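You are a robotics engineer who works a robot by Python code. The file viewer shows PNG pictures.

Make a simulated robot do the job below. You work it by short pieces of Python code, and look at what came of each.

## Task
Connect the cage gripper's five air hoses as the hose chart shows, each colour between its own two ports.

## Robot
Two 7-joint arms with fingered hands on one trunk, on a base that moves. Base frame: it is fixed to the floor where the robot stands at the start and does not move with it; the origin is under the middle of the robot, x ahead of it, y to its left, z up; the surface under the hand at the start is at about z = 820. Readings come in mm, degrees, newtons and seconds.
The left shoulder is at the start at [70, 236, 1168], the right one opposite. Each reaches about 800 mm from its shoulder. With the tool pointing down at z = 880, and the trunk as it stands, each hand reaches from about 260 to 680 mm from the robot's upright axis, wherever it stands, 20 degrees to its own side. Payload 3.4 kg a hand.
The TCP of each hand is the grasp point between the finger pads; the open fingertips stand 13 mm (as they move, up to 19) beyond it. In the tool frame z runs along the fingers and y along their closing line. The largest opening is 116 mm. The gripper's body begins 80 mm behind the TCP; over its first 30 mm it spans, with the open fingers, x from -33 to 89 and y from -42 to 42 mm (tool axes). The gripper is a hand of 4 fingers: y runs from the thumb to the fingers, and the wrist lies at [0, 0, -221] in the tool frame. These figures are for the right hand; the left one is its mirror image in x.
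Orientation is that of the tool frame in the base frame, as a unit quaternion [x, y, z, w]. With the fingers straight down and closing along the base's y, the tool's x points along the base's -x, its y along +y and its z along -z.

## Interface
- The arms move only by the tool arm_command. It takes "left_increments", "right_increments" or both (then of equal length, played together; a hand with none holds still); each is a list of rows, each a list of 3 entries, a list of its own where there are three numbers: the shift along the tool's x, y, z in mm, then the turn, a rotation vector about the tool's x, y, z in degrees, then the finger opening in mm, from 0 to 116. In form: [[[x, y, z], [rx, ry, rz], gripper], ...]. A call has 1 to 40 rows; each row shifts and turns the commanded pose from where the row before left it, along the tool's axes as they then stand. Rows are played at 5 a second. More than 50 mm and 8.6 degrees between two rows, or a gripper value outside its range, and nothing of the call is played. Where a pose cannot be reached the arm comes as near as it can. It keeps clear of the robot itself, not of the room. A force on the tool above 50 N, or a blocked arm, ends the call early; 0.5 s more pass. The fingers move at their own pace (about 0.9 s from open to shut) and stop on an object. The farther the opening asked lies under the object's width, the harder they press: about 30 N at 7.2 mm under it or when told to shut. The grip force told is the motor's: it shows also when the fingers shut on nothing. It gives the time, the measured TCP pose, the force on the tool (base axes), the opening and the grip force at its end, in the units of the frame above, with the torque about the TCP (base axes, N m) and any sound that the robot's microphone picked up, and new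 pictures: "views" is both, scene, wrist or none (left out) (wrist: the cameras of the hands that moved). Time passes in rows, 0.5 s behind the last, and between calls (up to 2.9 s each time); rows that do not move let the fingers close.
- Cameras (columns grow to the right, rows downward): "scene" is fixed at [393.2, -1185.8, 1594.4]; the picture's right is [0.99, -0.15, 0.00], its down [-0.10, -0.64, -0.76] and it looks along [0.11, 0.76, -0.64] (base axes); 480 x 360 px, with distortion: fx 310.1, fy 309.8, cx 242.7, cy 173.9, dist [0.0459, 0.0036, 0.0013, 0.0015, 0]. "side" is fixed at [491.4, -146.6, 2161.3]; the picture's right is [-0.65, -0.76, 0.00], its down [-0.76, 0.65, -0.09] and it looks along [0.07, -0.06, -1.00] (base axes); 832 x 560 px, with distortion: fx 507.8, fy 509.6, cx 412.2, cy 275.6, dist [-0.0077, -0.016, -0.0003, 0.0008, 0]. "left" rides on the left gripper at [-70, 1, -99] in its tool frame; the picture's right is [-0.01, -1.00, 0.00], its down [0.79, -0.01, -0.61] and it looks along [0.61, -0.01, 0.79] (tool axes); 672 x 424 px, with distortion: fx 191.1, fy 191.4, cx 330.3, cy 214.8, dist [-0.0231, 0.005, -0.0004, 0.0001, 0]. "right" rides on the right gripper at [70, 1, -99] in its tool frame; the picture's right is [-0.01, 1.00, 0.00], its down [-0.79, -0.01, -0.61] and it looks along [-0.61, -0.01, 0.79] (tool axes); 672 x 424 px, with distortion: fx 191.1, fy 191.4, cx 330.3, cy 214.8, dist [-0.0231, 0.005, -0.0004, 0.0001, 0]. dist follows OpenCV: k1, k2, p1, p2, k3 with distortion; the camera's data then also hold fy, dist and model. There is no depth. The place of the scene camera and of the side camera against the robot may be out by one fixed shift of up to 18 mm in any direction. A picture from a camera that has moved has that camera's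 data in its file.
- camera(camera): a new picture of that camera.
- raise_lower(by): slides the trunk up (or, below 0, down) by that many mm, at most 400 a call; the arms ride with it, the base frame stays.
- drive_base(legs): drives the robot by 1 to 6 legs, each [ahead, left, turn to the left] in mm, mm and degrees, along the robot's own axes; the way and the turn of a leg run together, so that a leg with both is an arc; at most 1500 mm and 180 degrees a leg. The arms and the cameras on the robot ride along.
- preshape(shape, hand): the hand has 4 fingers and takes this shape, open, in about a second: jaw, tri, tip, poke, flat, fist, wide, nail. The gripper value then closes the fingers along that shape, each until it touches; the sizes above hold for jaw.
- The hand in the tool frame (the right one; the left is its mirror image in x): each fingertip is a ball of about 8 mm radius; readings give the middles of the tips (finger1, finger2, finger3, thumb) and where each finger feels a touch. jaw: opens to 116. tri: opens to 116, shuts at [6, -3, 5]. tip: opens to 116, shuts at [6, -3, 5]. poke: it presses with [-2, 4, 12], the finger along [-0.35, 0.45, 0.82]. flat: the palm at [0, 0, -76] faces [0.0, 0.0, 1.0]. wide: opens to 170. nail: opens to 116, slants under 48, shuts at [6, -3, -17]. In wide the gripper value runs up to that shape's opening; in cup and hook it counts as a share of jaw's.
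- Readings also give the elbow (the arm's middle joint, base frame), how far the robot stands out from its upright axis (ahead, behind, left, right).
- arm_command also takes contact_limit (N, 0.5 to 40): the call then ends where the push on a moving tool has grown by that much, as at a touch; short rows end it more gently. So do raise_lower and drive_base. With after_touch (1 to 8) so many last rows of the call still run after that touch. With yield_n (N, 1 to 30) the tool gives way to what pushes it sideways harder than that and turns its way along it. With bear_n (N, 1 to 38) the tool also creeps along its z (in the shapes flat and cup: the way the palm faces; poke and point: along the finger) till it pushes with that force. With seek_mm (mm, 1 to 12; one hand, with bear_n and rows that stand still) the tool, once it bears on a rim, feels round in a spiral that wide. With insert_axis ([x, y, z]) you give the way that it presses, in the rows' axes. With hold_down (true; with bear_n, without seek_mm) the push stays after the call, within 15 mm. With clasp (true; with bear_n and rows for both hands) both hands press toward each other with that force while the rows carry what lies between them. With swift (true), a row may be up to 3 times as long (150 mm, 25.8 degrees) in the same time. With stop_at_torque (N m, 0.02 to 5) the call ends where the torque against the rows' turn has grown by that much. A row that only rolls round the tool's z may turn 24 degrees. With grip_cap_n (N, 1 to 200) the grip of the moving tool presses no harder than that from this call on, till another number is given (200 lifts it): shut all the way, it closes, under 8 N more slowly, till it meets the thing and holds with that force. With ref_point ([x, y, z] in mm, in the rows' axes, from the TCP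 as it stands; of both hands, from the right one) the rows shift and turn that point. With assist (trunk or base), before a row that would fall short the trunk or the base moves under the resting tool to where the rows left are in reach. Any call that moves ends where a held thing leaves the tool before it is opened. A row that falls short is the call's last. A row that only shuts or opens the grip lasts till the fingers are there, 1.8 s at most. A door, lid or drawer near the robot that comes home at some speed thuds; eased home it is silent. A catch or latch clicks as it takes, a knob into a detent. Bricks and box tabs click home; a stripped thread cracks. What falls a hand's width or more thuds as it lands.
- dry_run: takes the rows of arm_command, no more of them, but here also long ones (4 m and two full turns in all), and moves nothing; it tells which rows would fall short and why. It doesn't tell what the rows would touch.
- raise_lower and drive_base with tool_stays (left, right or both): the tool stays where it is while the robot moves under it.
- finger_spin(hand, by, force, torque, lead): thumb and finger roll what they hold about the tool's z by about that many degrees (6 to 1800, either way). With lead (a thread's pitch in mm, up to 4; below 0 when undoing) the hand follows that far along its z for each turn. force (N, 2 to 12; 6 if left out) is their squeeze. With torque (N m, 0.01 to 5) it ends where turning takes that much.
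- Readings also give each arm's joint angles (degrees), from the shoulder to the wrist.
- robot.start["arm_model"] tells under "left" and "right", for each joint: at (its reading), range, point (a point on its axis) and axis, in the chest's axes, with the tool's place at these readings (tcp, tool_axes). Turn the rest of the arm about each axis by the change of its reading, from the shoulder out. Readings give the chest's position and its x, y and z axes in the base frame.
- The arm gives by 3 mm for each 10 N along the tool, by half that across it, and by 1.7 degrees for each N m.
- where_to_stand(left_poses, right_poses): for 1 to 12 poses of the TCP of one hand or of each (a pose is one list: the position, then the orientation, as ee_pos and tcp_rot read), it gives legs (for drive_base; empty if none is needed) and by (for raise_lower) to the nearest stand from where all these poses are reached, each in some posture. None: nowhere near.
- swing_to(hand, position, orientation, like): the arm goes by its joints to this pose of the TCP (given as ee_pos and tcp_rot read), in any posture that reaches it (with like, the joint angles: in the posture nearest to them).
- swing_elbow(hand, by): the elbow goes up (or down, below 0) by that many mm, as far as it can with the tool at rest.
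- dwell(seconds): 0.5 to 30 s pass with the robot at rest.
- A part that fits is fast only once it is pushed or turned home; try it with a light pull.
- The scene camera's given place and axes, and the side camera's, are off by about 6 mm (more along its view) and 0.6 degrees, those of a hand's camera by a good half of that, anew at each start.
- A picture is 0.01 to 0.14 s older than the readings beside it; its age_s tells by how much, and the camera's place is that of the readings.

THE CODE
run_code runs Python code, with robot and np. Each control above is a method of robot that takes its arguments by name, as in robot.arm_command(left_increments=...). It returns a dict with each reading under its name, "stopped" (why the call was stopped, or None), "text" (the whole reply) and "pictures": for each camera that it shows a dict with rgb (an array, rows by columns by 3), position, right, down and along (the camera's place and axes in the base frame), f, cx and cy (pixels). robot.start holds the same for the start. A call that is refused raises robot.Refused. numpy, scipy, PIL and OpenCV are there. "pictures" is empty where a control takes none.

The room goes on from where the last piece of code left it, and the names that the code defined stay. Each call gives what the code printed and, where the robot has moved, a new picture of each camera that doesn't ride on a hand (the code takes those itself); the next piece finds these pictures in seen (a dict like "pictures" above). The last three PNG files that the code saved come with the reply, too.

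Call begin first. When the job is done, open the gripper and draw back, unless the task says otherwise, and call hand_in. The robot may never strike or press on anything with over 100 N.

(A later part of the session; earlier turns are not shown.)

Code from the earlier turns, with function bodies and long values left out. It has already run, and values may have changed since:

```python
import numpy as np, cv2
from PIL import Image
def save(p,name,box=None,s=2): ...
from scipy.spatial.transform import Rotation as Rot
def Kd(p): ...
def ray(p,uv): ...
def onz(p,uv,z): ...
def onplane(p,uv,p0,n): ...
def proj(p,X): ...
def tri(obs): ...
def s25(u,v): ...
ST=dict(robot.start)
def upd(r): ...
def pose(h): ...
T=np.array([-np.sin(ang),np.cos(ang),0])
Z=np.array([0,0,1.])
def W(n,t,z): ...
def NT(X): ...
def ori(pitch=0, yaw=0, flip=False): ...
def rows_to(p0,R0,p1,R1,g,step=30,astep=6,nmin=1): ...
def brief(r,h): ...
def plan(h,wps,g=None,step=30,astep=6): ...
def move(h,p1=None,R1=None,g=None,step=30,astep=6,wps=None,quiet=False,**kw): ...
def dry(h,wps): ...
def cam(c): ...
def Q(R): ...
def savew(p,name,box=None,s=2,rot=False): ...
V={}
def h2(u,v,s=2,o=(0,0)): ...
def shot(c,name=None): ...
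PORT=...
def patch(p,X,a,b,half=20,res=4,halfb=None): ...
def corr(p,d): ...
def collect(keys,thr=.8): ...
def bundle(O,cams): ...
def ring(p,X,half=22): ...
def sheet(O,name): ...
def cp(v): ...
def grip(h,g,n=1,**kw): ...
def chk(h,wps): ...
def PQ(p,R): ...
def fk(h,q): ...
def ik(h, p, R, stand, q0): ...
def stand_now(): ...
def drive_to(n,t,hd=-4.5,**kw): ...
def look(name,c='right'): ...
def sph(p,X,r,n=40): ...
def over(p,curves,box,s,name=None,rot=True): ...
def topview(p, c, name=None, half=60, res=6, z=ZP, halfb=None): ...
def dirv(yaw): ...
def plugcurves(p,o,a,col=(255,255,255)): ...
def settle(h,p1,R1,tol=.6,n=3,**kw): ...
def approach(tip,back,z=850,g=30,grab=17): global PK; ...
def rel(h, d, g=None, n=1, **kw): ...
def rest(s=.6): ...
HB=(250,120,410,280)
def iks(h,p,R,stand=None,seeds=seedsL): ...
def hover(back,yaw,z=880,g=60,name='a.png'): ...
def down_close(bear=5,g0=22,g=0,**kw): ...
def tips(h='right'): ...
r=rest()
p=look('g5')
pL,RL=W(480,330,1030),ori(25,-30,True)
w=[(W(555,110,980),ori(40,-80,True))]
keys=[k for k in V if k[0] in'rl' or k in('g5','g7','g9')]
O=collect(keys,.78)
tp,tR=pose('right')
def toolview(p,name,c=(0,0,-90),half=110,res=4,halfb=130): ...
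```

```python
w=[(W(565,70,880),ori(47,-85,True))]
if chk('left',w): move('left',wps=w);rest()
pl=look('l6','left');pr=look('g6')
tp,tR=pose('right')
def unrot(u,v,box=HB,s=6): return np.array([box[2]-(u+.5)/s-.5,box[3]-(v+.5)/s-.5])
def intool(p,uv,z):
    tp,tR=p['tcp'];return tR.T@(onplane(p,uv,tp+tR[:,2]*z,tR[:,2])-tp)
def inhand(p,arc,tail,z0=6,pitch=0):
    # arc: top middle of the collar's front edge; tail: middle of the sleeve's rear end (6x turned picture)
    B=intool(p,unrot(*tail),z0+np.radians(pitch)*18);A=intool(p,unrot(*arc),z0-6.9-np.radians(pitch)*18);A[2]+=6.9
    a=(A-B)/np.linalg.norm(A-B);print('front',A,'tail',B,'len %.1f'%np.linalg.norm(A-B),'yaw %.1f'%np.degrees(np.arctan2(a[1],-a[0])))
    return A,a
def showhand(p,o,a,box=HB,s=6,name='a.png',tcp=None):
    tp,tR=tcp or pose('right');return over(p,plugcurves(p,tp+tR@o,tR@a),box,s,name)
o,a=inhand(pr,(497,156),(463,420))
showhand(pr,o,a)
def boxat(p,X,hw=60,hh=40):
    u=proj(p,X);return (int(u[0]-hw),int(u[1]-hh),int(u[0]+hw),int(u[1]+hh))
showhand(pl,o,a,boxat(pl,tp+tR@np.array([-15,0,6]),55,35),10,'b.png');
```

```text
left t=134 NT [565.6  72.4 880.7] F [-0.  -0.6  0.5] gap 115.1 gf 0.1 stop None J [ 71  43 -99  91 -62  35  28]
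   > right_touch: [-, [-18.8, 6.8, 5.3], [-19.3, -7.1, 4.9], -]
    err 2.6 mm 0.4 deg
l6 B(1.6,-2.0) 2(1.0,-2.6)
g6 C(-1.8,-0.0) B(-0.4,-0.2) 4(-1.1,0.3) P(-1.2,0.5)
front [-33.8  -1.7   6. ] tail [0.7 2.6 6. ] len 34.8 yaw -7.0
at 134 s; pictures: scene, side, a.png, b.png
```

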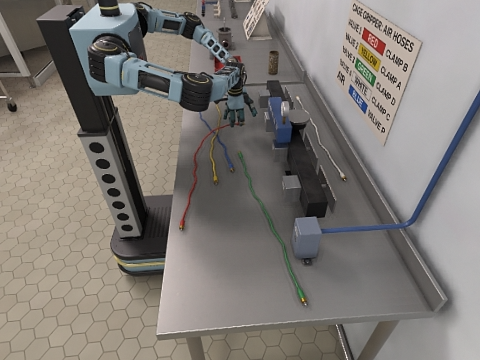

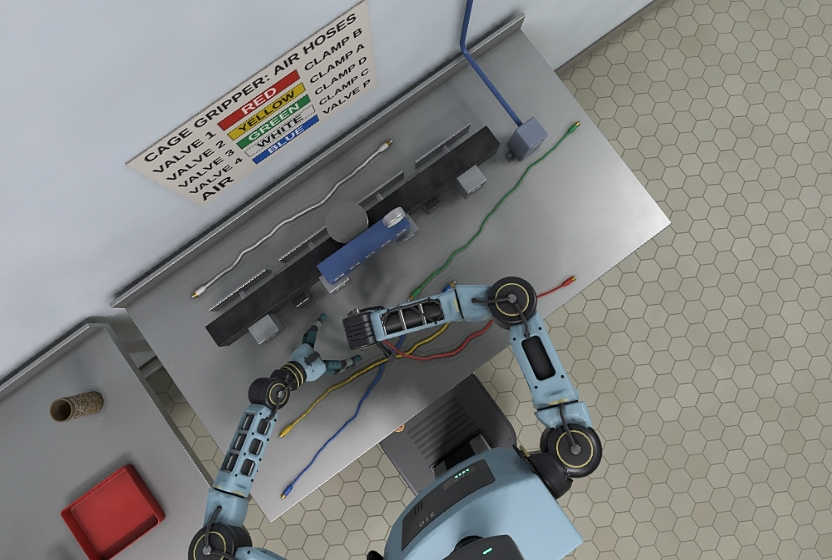

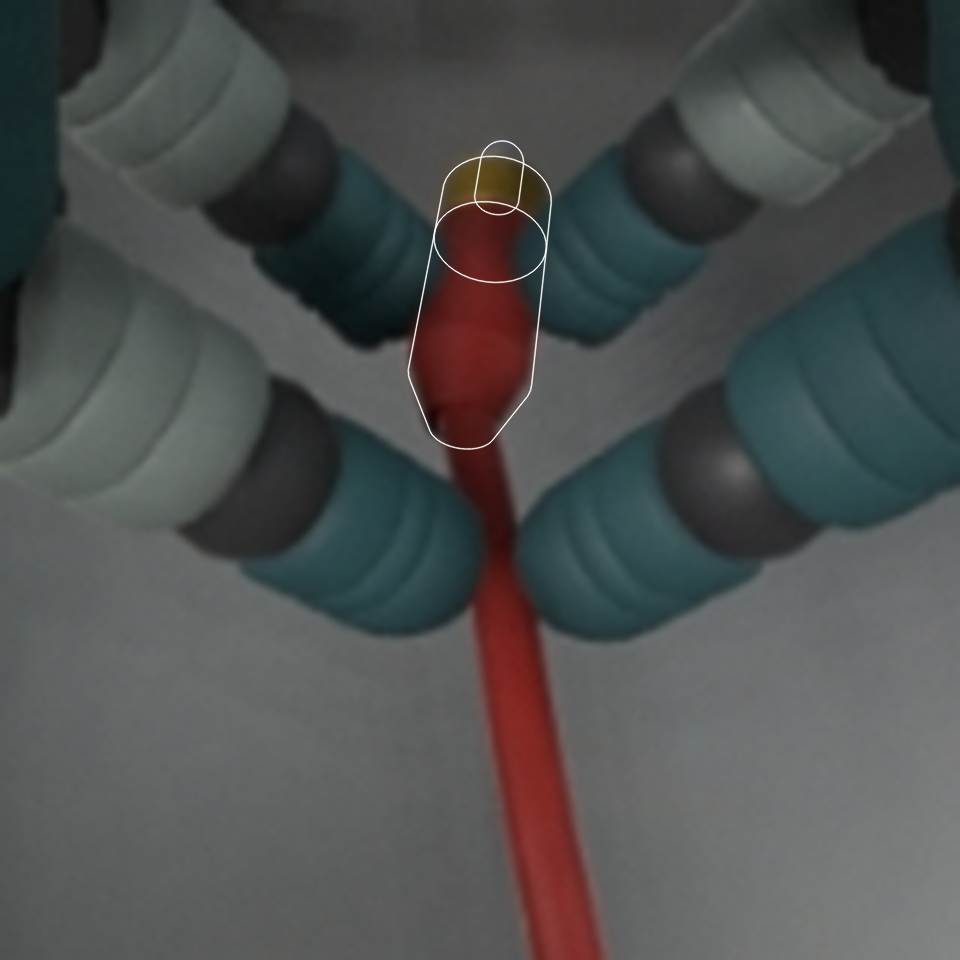

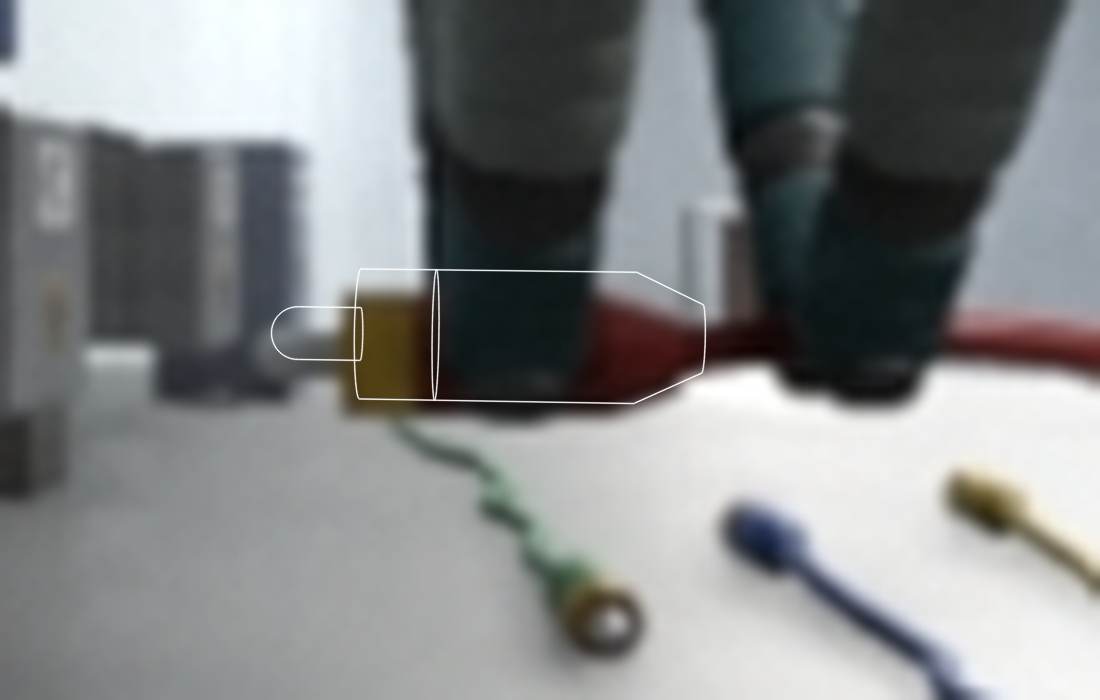

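```python
YAW0=0.6;NP=dirv(YAW0)
def handpose(port,d,o,a,pitch=0,off=np.zeros(3)):
    yaw=YAW0-np.degrees(np.arctan2(a[1],-a[0]));R=ori(pitch,yaw)
    tipw=PORT[port]+off-NP*(d-9.5)      # d: collar face to port face
    return tipw-R@(o+a*9.5),R
def goto(h,p1,R1,step=12,astep=4,tol=.5,it=3):
    move(h,p1,R1,step=step,astep=astep,quiet=True);rest(.5)
    for i in range(it):
        p,R=pose(h)
        if np.linalg.norm(p-p1)<tol and np.degrees(Rot.from_matrix(R.T@R1).magnitude())<.5: break
        move(h,p1,R1,quiet=True);rest(.5)
    p,R=pose(h);print('at',NT(p),'err',NT(p-p1),'%.2f deg'%np.degrees(Rot.from_matrix(R.T@R1).magnitude()),'F',NT(ST[h+'_wrist_force']))
def circ(p,X,r):
    th=np.linspace(0,2*np.pi,40);return proj(p,X+r*(np.cos(th)[:,None]*T+np.sin(th)[:,None]*Z))
def show(port,name='a.png',off=np.zeros(3)):
    p=look('cur');tp,tR=pose('right');box=(260,150,400,290)
    tip=tp+tR@(o+a*9.5);print('pin tip - port',NT(tip-PORT[port]-off))
    over(p,plugcurves(p,tp+tR@o,tR@a)+[(circ(p,PORT[port]+off,9),(0,255,255)),(circ(p,PORT[port]+off,3.5),(0,255,255))],box,7,name);return p
move('left',W(570,100,890),ori(45,-75,True))
goto('right',*handpose('B',35,o,a,2.5));p=show('B')
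pl=look('cl','left');savew(pl,'b.png',(230,170,440,340),6,True)
```

```text
left t=135 NT [569.3  98.3 889.7] F [ 1.1  0.6 -0.4] gap 115.1 gf 0.0 stop None J [  76   49 -105   99  -70   28   44]
   > right_touch: [-, [-17.7, 6.7, 4.6], [-18.3, -6.8, 5.7], -]
    err 1.9 mm 0.3 deg
at [593.8 -17.2 879.6] err [-1.4  1.4 -0.7] 0.22 deg F [-0.2 -0.5 -0.9]
cur C(0.0,-0.2) B(-0.6,-0.3) A(-1.4,-0.5) 4(-0.1,-0.6)
pin tip - port [-26.9   1.3  -0.7]
cl B(-0.9,-0.6) 1(-1.6,-0.6)
at 141 s; pictures: scene, side, a.png, b.png
```

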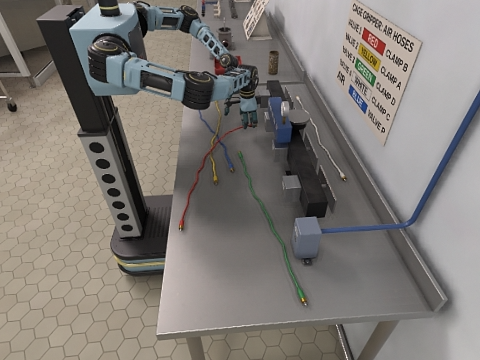

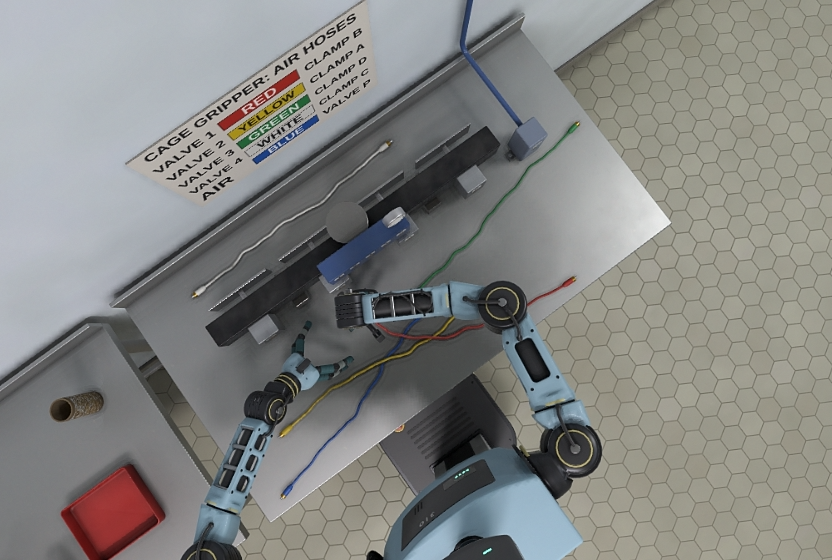

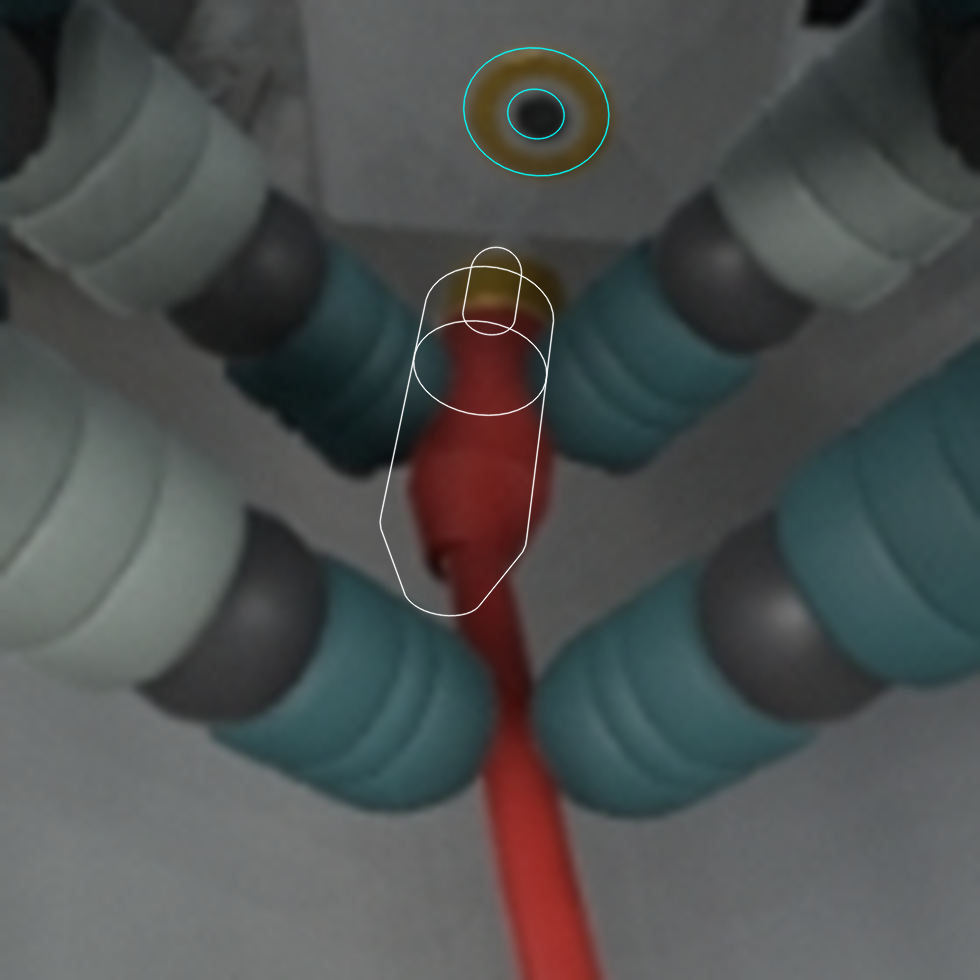

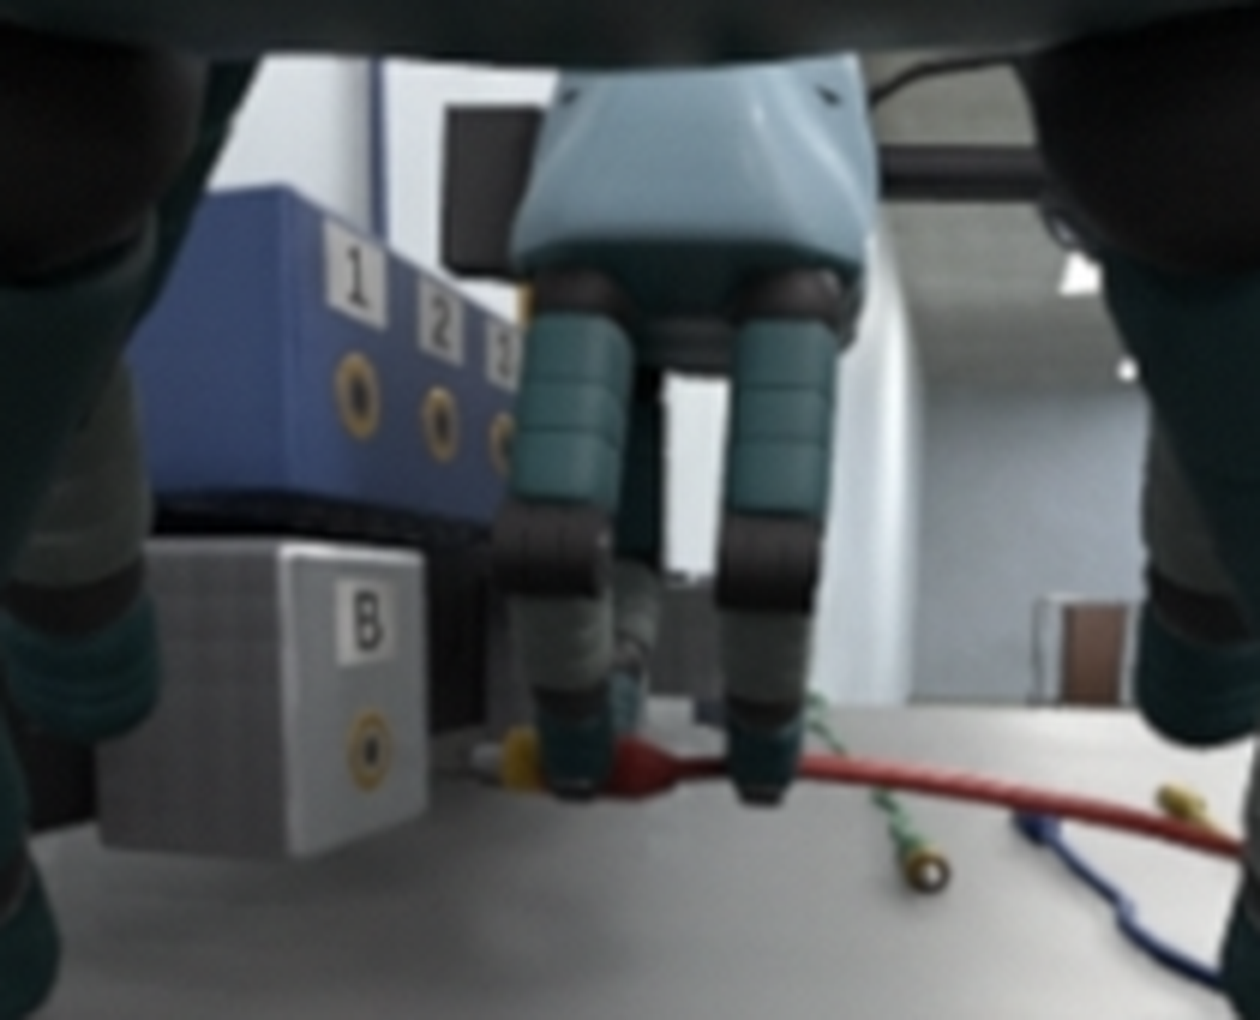

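```python
def camR(p):
    M=np.stack([p['right'],p['down'],p['along']],1);U,_,Vt=np.linalg.svd(M);return U@Vt
MT={}
for c in('right','left'):
    ks=[k for k in V if V[k].get('cam')==c and 'tcp' in V[k]]
    ps=np.array([V[k]['tcp'][1].T@(V[k]['position']-V[k]['tcp'][0]) for k in ks]);Rs=Rot.from_matrix([V[k]['tcp'][1].T@camR(V[k]) for k in ks]);Rm=Rs.mean()
    for k,pp,rr in zip(ks,ps,Rs): print(k,pp,np.round((rr*Rm.inv()).as_rotvec(degrees=True),2).tolist())
    MT[c]=(np.median(ps,0),Rm.as_matrix())
for i in range(3):
    r=rest(.5);p=cam('right');print(r['right_ee_pos'],r['right_tcp_rot'],p['position'],p['along'].tolist(),p['age_s'])
```

```text
r3 [  69.    -0.  -100.1] [-0.05, -0.02, 0.04]
r4 [ 69.6  -0.9 -96.7] [-0.01, -0.03, 0.01]
r5 [ 69.5   0.4 -99.9] [-0.02, 0.08, 0.09]
r6 [ 67.9   0.8 -98. ] [-0.19, 0.08, -0.18]
r7 [ 68.6   0.6 -99.3] [0.07, -0.06, -0.03]
r8 [ 69.7   0.8 -98.2] [-0.02, -0.05, 0.02]
r9 [  69.6   -0.4 -100.1] [0.14, 0.22, -0.02]
g1 [ 68.    1.6 -98.6] [0.06, -0.07, 0.08]
g2 [ 69.   -0.6 -98.3] [-0.12, 0.06, 0.04]
g3 [  70.2    0.7 -100.1] [0.16, -0.02, 0.09]
g4 [ 70.    0.3 -99.8] [0.01, 0.0, 0.03]
g5 [ 71.9   0.4 -99.2] [0.05, -0.1, -0.02]
g6 [ 71.9   0.5 -99.2] [0.03, -0.1, 0.08]
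g7 [ 71.   -0.7 -97.8] [-0.06, -0.07, -0.05]
g8 [ 70.8  -0.4 -98.5] [-0.06, 0.01, -0.13]
g9 [ 68.4   0.9 -99.1] [-0.06, 0.05, -0.04]
hv [ 69.   -0.5 -98.7] [0.04, 0.04, 0.08]
cur [ 68.9  -2.1 -98.7] [0.01, -0.03, -0.08]
l1 [-70.7   0.8 -97.9] [0.01, 0.04, 0.07]
l2 [-68.6   1.  -98.7] [0.01, -0.06, -0.05]
l3 [-69.2   2.  -98.2] [0.0, 0.01, -0.03]
l4 [ -70.7   -0.6 -100.2] [-0.06, 0.09, 0.0]
l5 [-69.8   0.9 -98.5] [-0.01, 0.01, -0.08]
l6 [-70.5   1.2 -96.6] [0.13, -0.05, -0.02]
cl [-70.1   0.8 -98.8] [-0.08, -0.03, 0.1]
[590.2, -67.3, 879.5] [-0.025, 0.999, 0.002, 0.022] [517.2 -73.3 975.1] [0.6401, 0.0297, -0.7677] 0.028
[590.2, -67.3, 879.5] [-0.025, 0.999, 0.002, 0.022] [517.2 -73.3 975.1] [0.6401, 0.0297, -0.7677] 0.039
[590.2, -67.3, 879.5] [-0.025, 0.999, 0.002, 0.022] [517.1 -73.3 975.1] [0.6401, 0.0297, -0.7677] 0.05
at 142 s; pictures: scene, side
```

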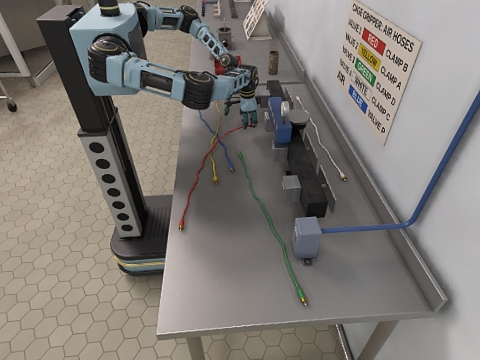

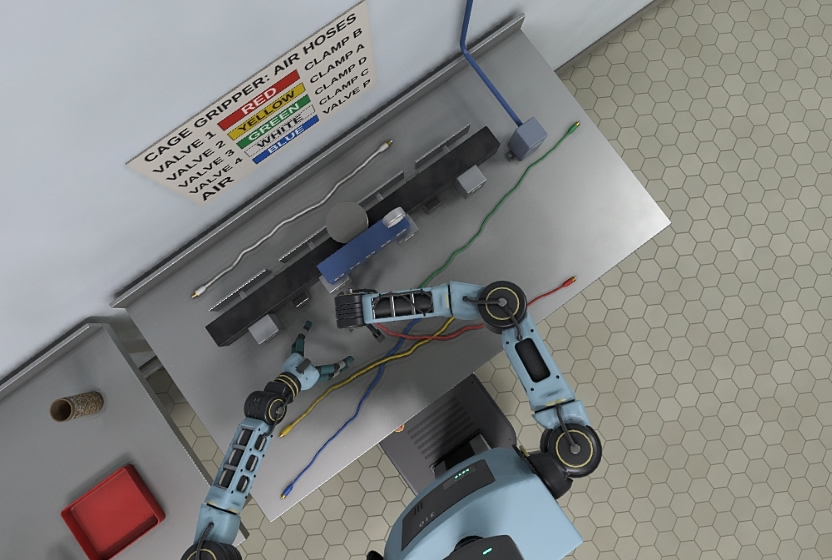

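```python
MT['right']=(np.array([69.6,0.2,-98.9]),MT['right'][1]);MT['left']=(np.array([-69.9,0.9,-98.4]),MT['left'][1])
def shot(c,name=None):
    p=cam(c)
    if c in('left','right'):
        tR=camR(p)@MT[c][1].T;p['tcp']=(p['position']-tR@MT[c][0],tR);p['cam']=c
    if name: V[name]=p
    return p
pr=look('g6');o,a=inhand(pr,(497,156),(463,420))
def show(port,name='a.png',quiet=False):
    p=look('cur');tp,tR=p['tcp'];box=(260,150,400,290)
    z=ring(p,PORT[port],16);X=z[2] if z and z[1]>.7 else PORT[port]
    tip=tp+tR@(o+a*9.5);d=tip-X;e=np.array([d@NP,d@np.cross(Z,NP),d@Z]);aw=NT(tR@a)
    print('pin tip - ring',e,'score',z and round(z[1],2),'yaw %.1f pitch %.1f'%(np.degrees(np.arctan2(aw[1],aw[0])),np.degrees(np.arcsin(aw[2]))))
    if name: over(p,plugcurves(p,tp+tR@o,tR@a)+[(circ(p,X,9),(0,255,255)),(circ(p,X,3.5),(0,255,255))],box,7,name)
    return e
TP=np.cross(Z,NP)
e=show('B','a.png')
rel('right',NP*(-10-e[0])-TP*e[1]-Z*e[2],n=4);rest()
e=show('B','b.png')
pl=look('cl','left');savew(pl,'c.png',(280,160,420,290),8,True)
```

```text
g6 C(-0.0,-0.3) B(-0.6,-0.4) A(-1.3,-0.6) 4(-0.1,-0.7)
front [-35.4  -1.8   6. ] tail [-1.1  2.4  6. ] len 34.5 yaw -6.9
cur C(-0.0,-0.3) B(-0.6,-0.4) A(-1.3,-0.6) 4(-0.1,-0.7)
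pin tip - ring [-24.5   0.2  -0.4] score 0.98 yaw 0.9 pitch 2.5
cur C(1.2,1.1) B(-0.9,1.3) A(-3.4,0.3) 3(1.0,-0.4) 4(0.7,0.0)
pin tip - ring [-8.8  0.1 -0.7] score 0.81 yaw 0.8 pitch 2.6
cl B(-0.9,-0.6) 1(-1.3,-0.5)
at 144 s; pictures: scene, side, a.png, b.png, c.png
```

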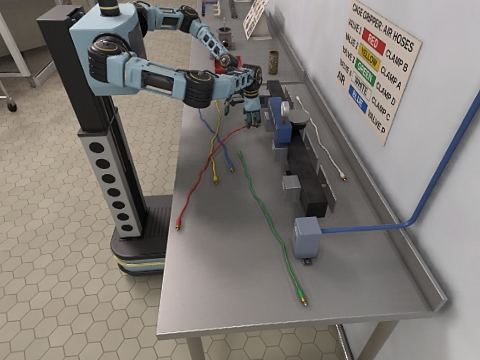

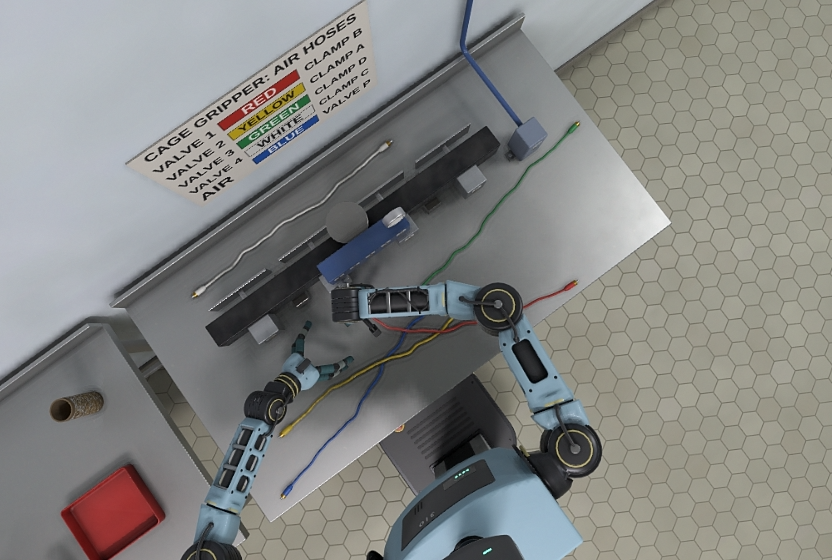

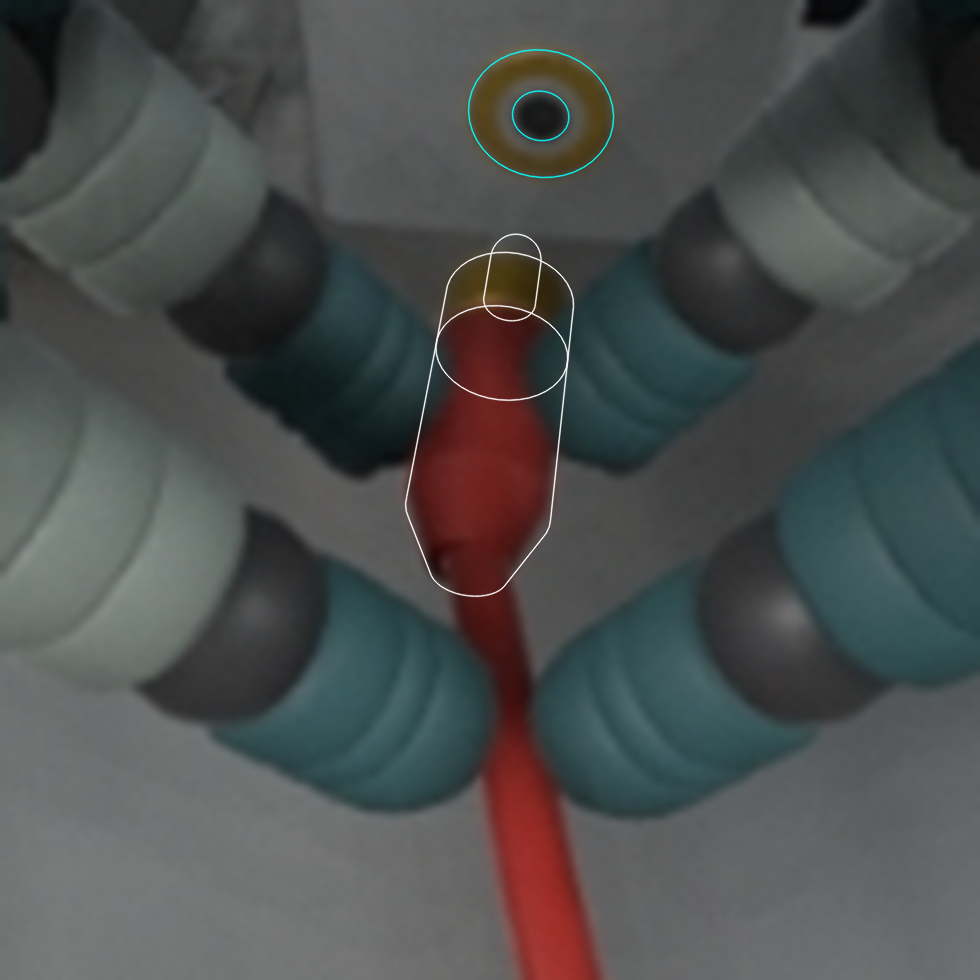

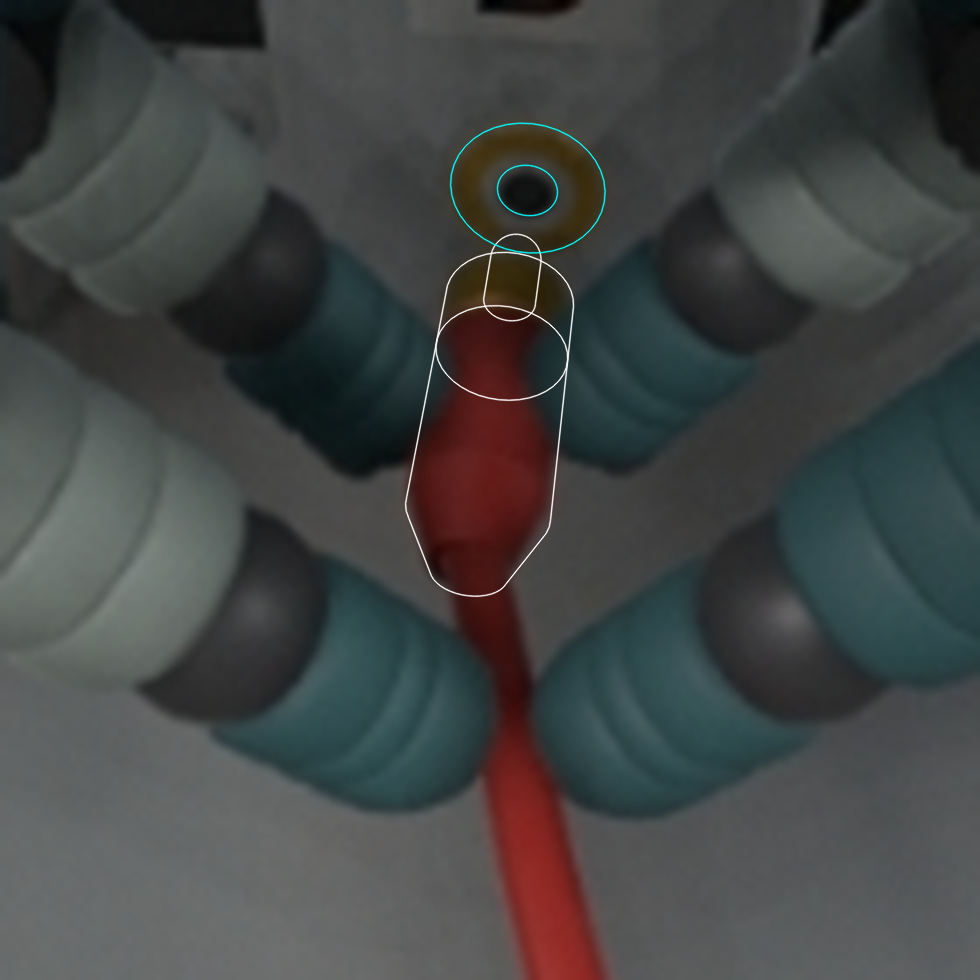

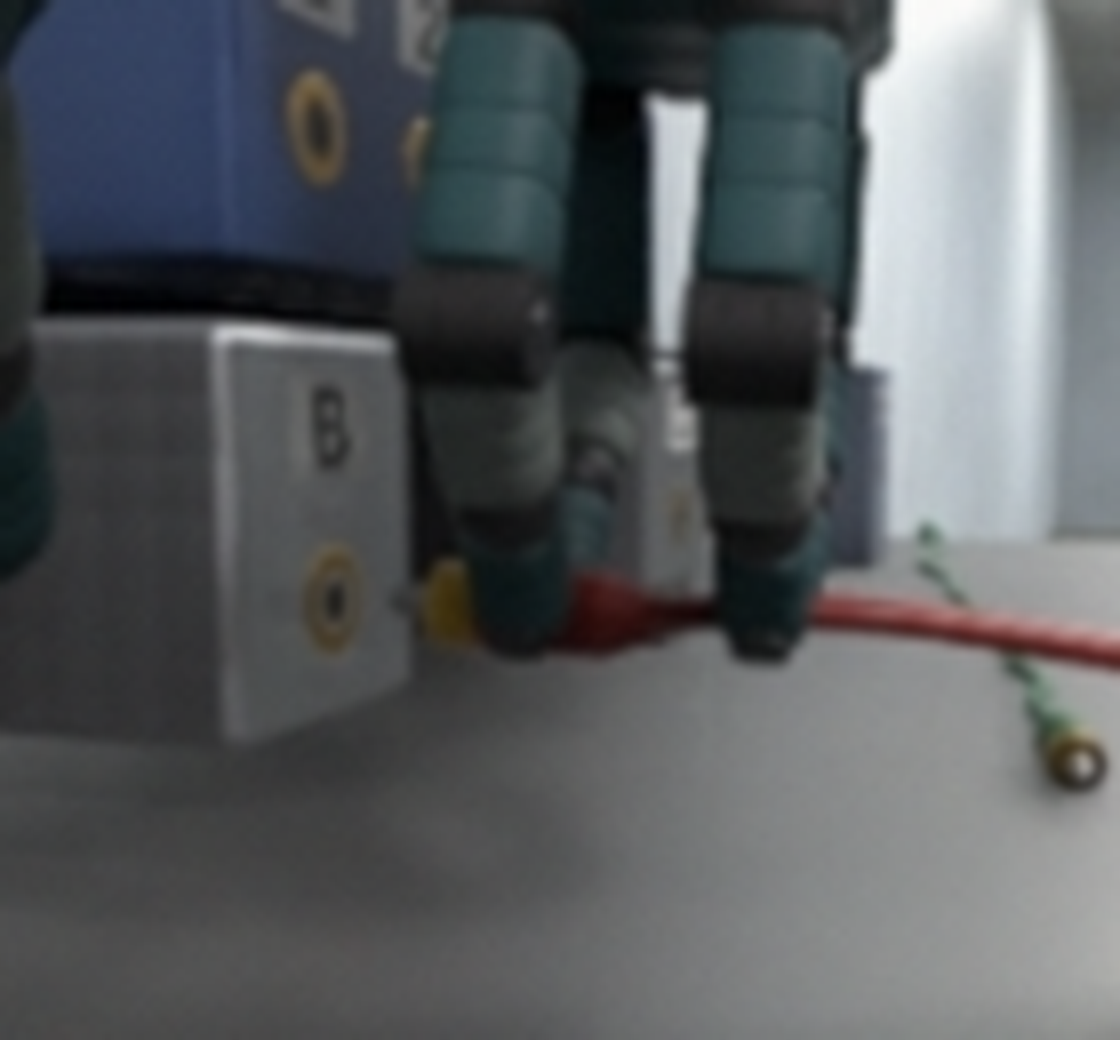

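```python
def fb(tag=''):
    p,R=pose('right');tip=p+R@(o+a*9.5)-PORT[CURP]
    snd=[l for l in ST['text'].split('\n') if any(w in l.lower() for w in('sound','click','thud','hiss','heard'))]
    print(tag,'tip',np.array([tip@NP,tip@TP,tip@Z]),'F',NT(ST['right_wrist_force']),'Tq',np.round(NT(ST['right_torque']),2).tolist(),'gap',ST['right_finger_gap'],ST['right_grasp_force'],(ST['stopped'] or '')[:60],snd)
CURP='B'
fb()
r=rel('right',NP*14,n=14,contact_limit=4);fb()
e=show('B','b.png')
pl=look('cl','left');savew(pl,'c.png',(280,130,420,290),7,True)
```

```text
tip [-9.7  0.3  0.1] F [ 0.3  0.8 -0.4] Tq [-0.01, 0.05, 0.01] gap 13.2 30.3  []
 tip [ 4.4 -0.8  2.5] F [-0.6  0.  -0.2] Tq [0.04, 0.03, 0.01] gap 11.7 29.6  []
cur C(2.6,0.3) 3(2.2,-1.5)
pin tip - ring [5.2 0.5 0.5] score 0.33 yaw 0.9 pitch 2.6
cl B(-1.0,-0.7)
at 149 s; pictures: scene, side, b.png, c.png
```

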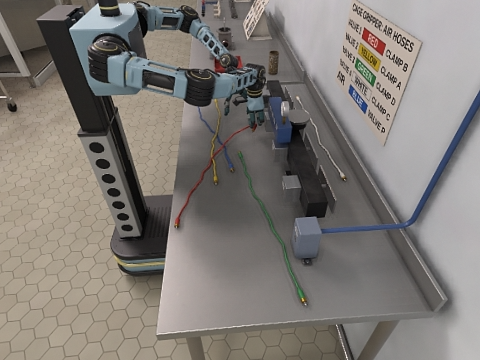

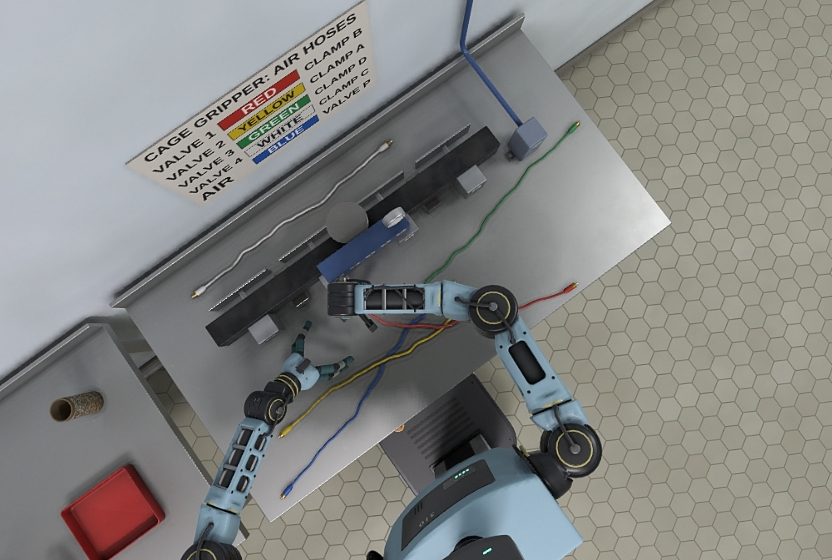

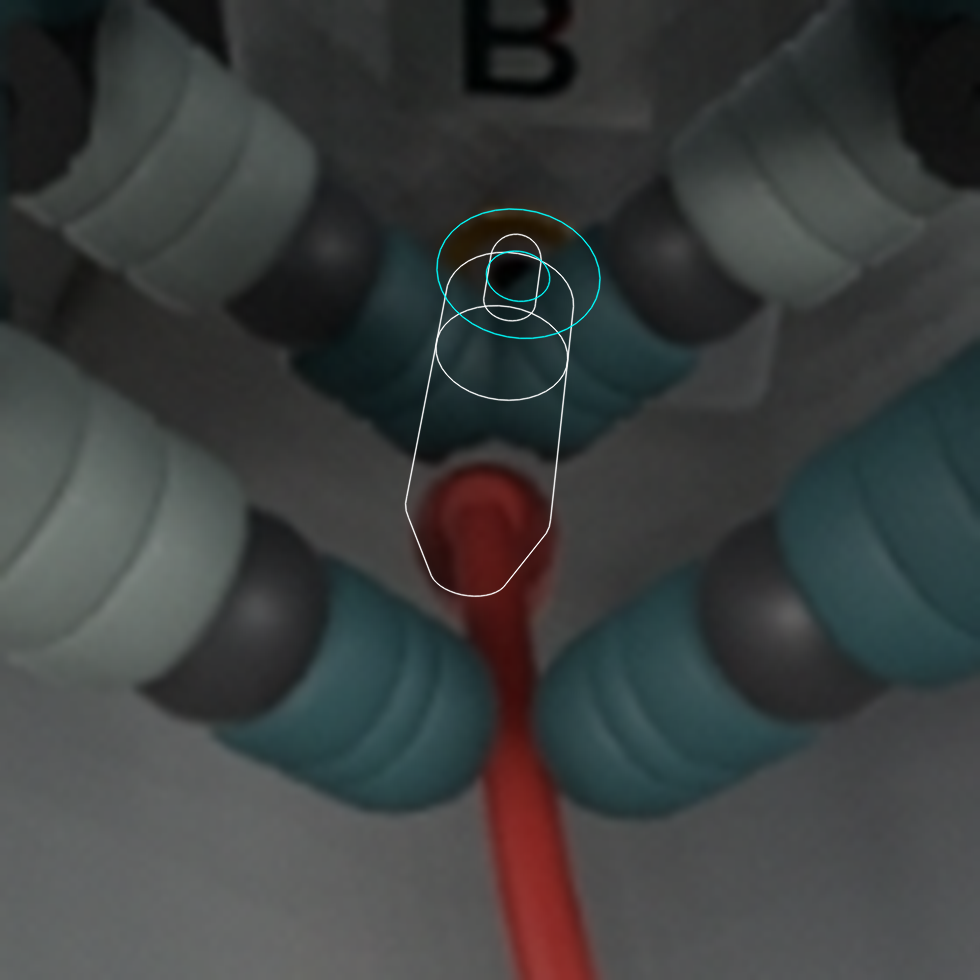

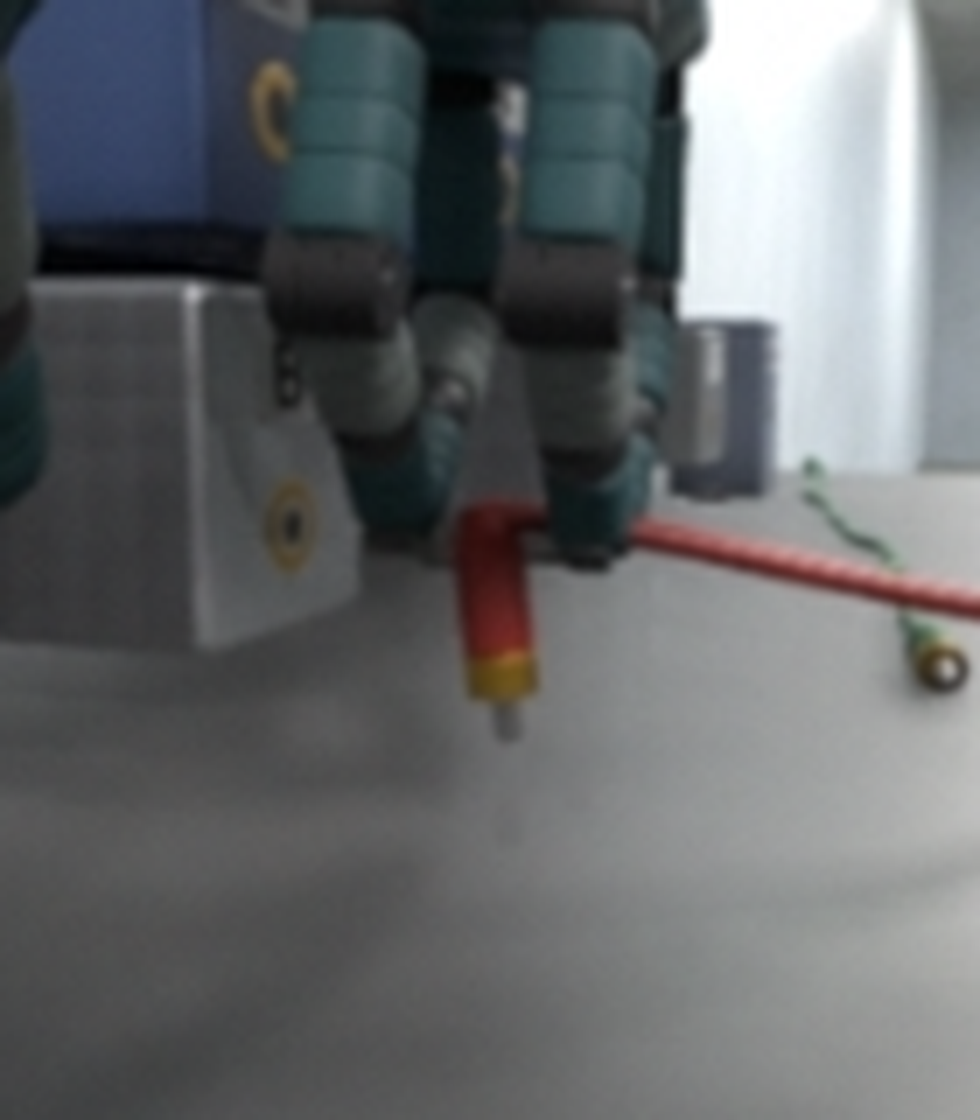

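```python
move('left',W(540,110,885),ori(45,-85,True))
rel('right',-NP*55,n=6);rest()
move('right',W(575,-15,880),ori(0,3));rest()
pl=look('cl','left');savew(pl,'a.png',(280,150,420,270),7,True)
rel('right',-Z*9,n=3)
rel('right',-NP*14-Z*2,n=5);rest();brief(ST,'right')
pl=look('cl','left');savew(pl,'b.png',(270,150,410,270),7,True)
```

```text
left t=153 NT [539.3 110.1 883.9] F [0.8 0.6 0. ] gap 115.1 gf 0.1 stop None J [  72   52 -100   99  -63   36   28]
    err 1.3 mm 0.3 deg
right t=157 NT [575.1 -14.3 879.5] F [ 0.2 -0.9 -0.4] gap 11.6 gf 29.8 stop None J [ 76  19 -93  80  78 -80 -30]
    err 0.8 mm 0.3 deg
cl 
right t=162 NT [561.1 -13.3 869.5] F [ 0.7 -0.9 -0.1] gap 11.6 gf 29.7 stop None J [ 75  20 -94  84  76 -80 -28]
cl
at 162 s; pictures: scene, side, a.png, b.png
```

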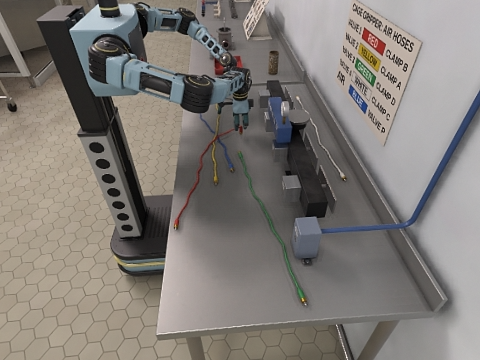

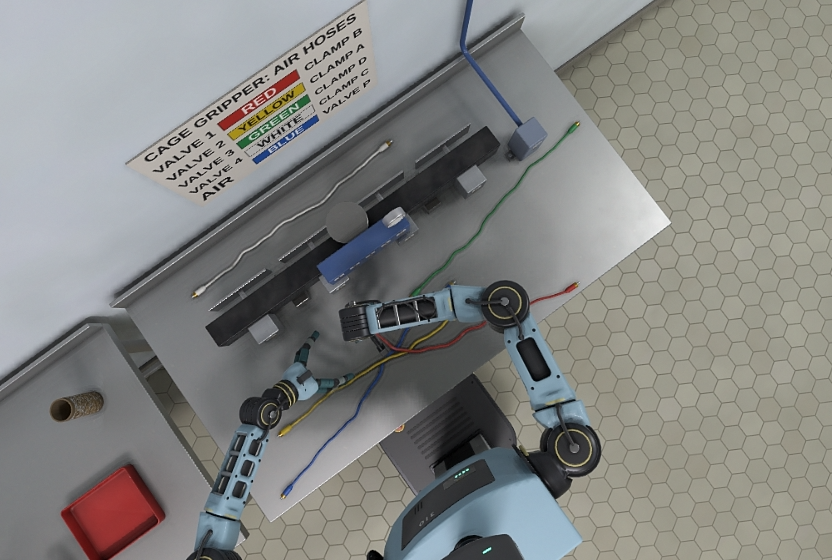

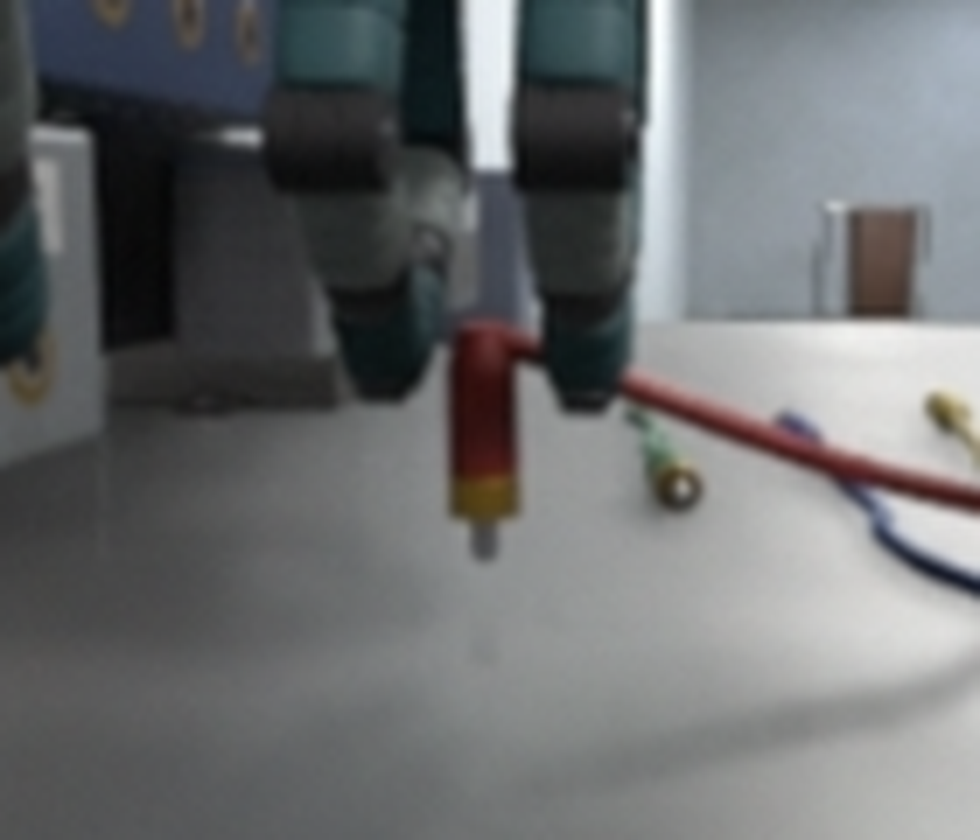

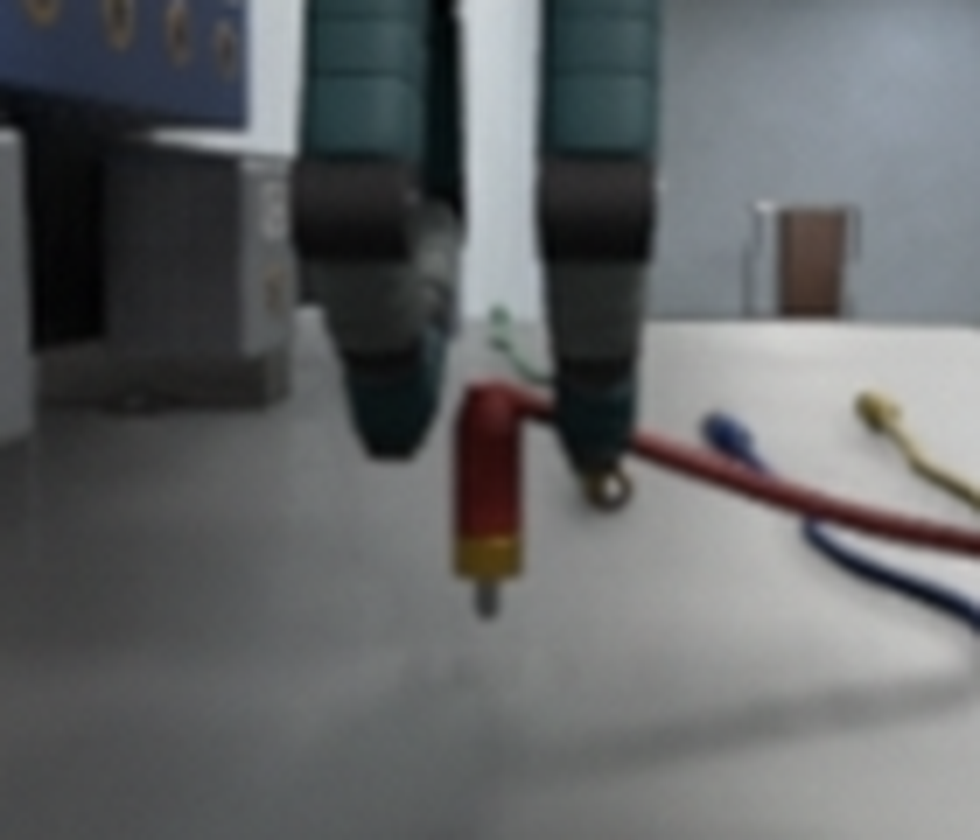

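```python
rel('right',-Z*8-NP*4,n=4)
rel('right',-NP*18-Z*5,n=6)
rel('right',-NP*14-Z*12,n=6,contact_limit=3);rest();brief(ST,'right')
pl=look('cl','left');savew(pl,'b.png',(250,150,390,270),7,True)
```

```text
right t=168 NT [534.2 -15.  853.9] F [ 0.2 -0.1  2.6] gap 8.4 gf 24.6 stop None J [ 73  22 -95  89  74 -79 -23]
cl
at 168 s; pictures: scene, side, b.png
```

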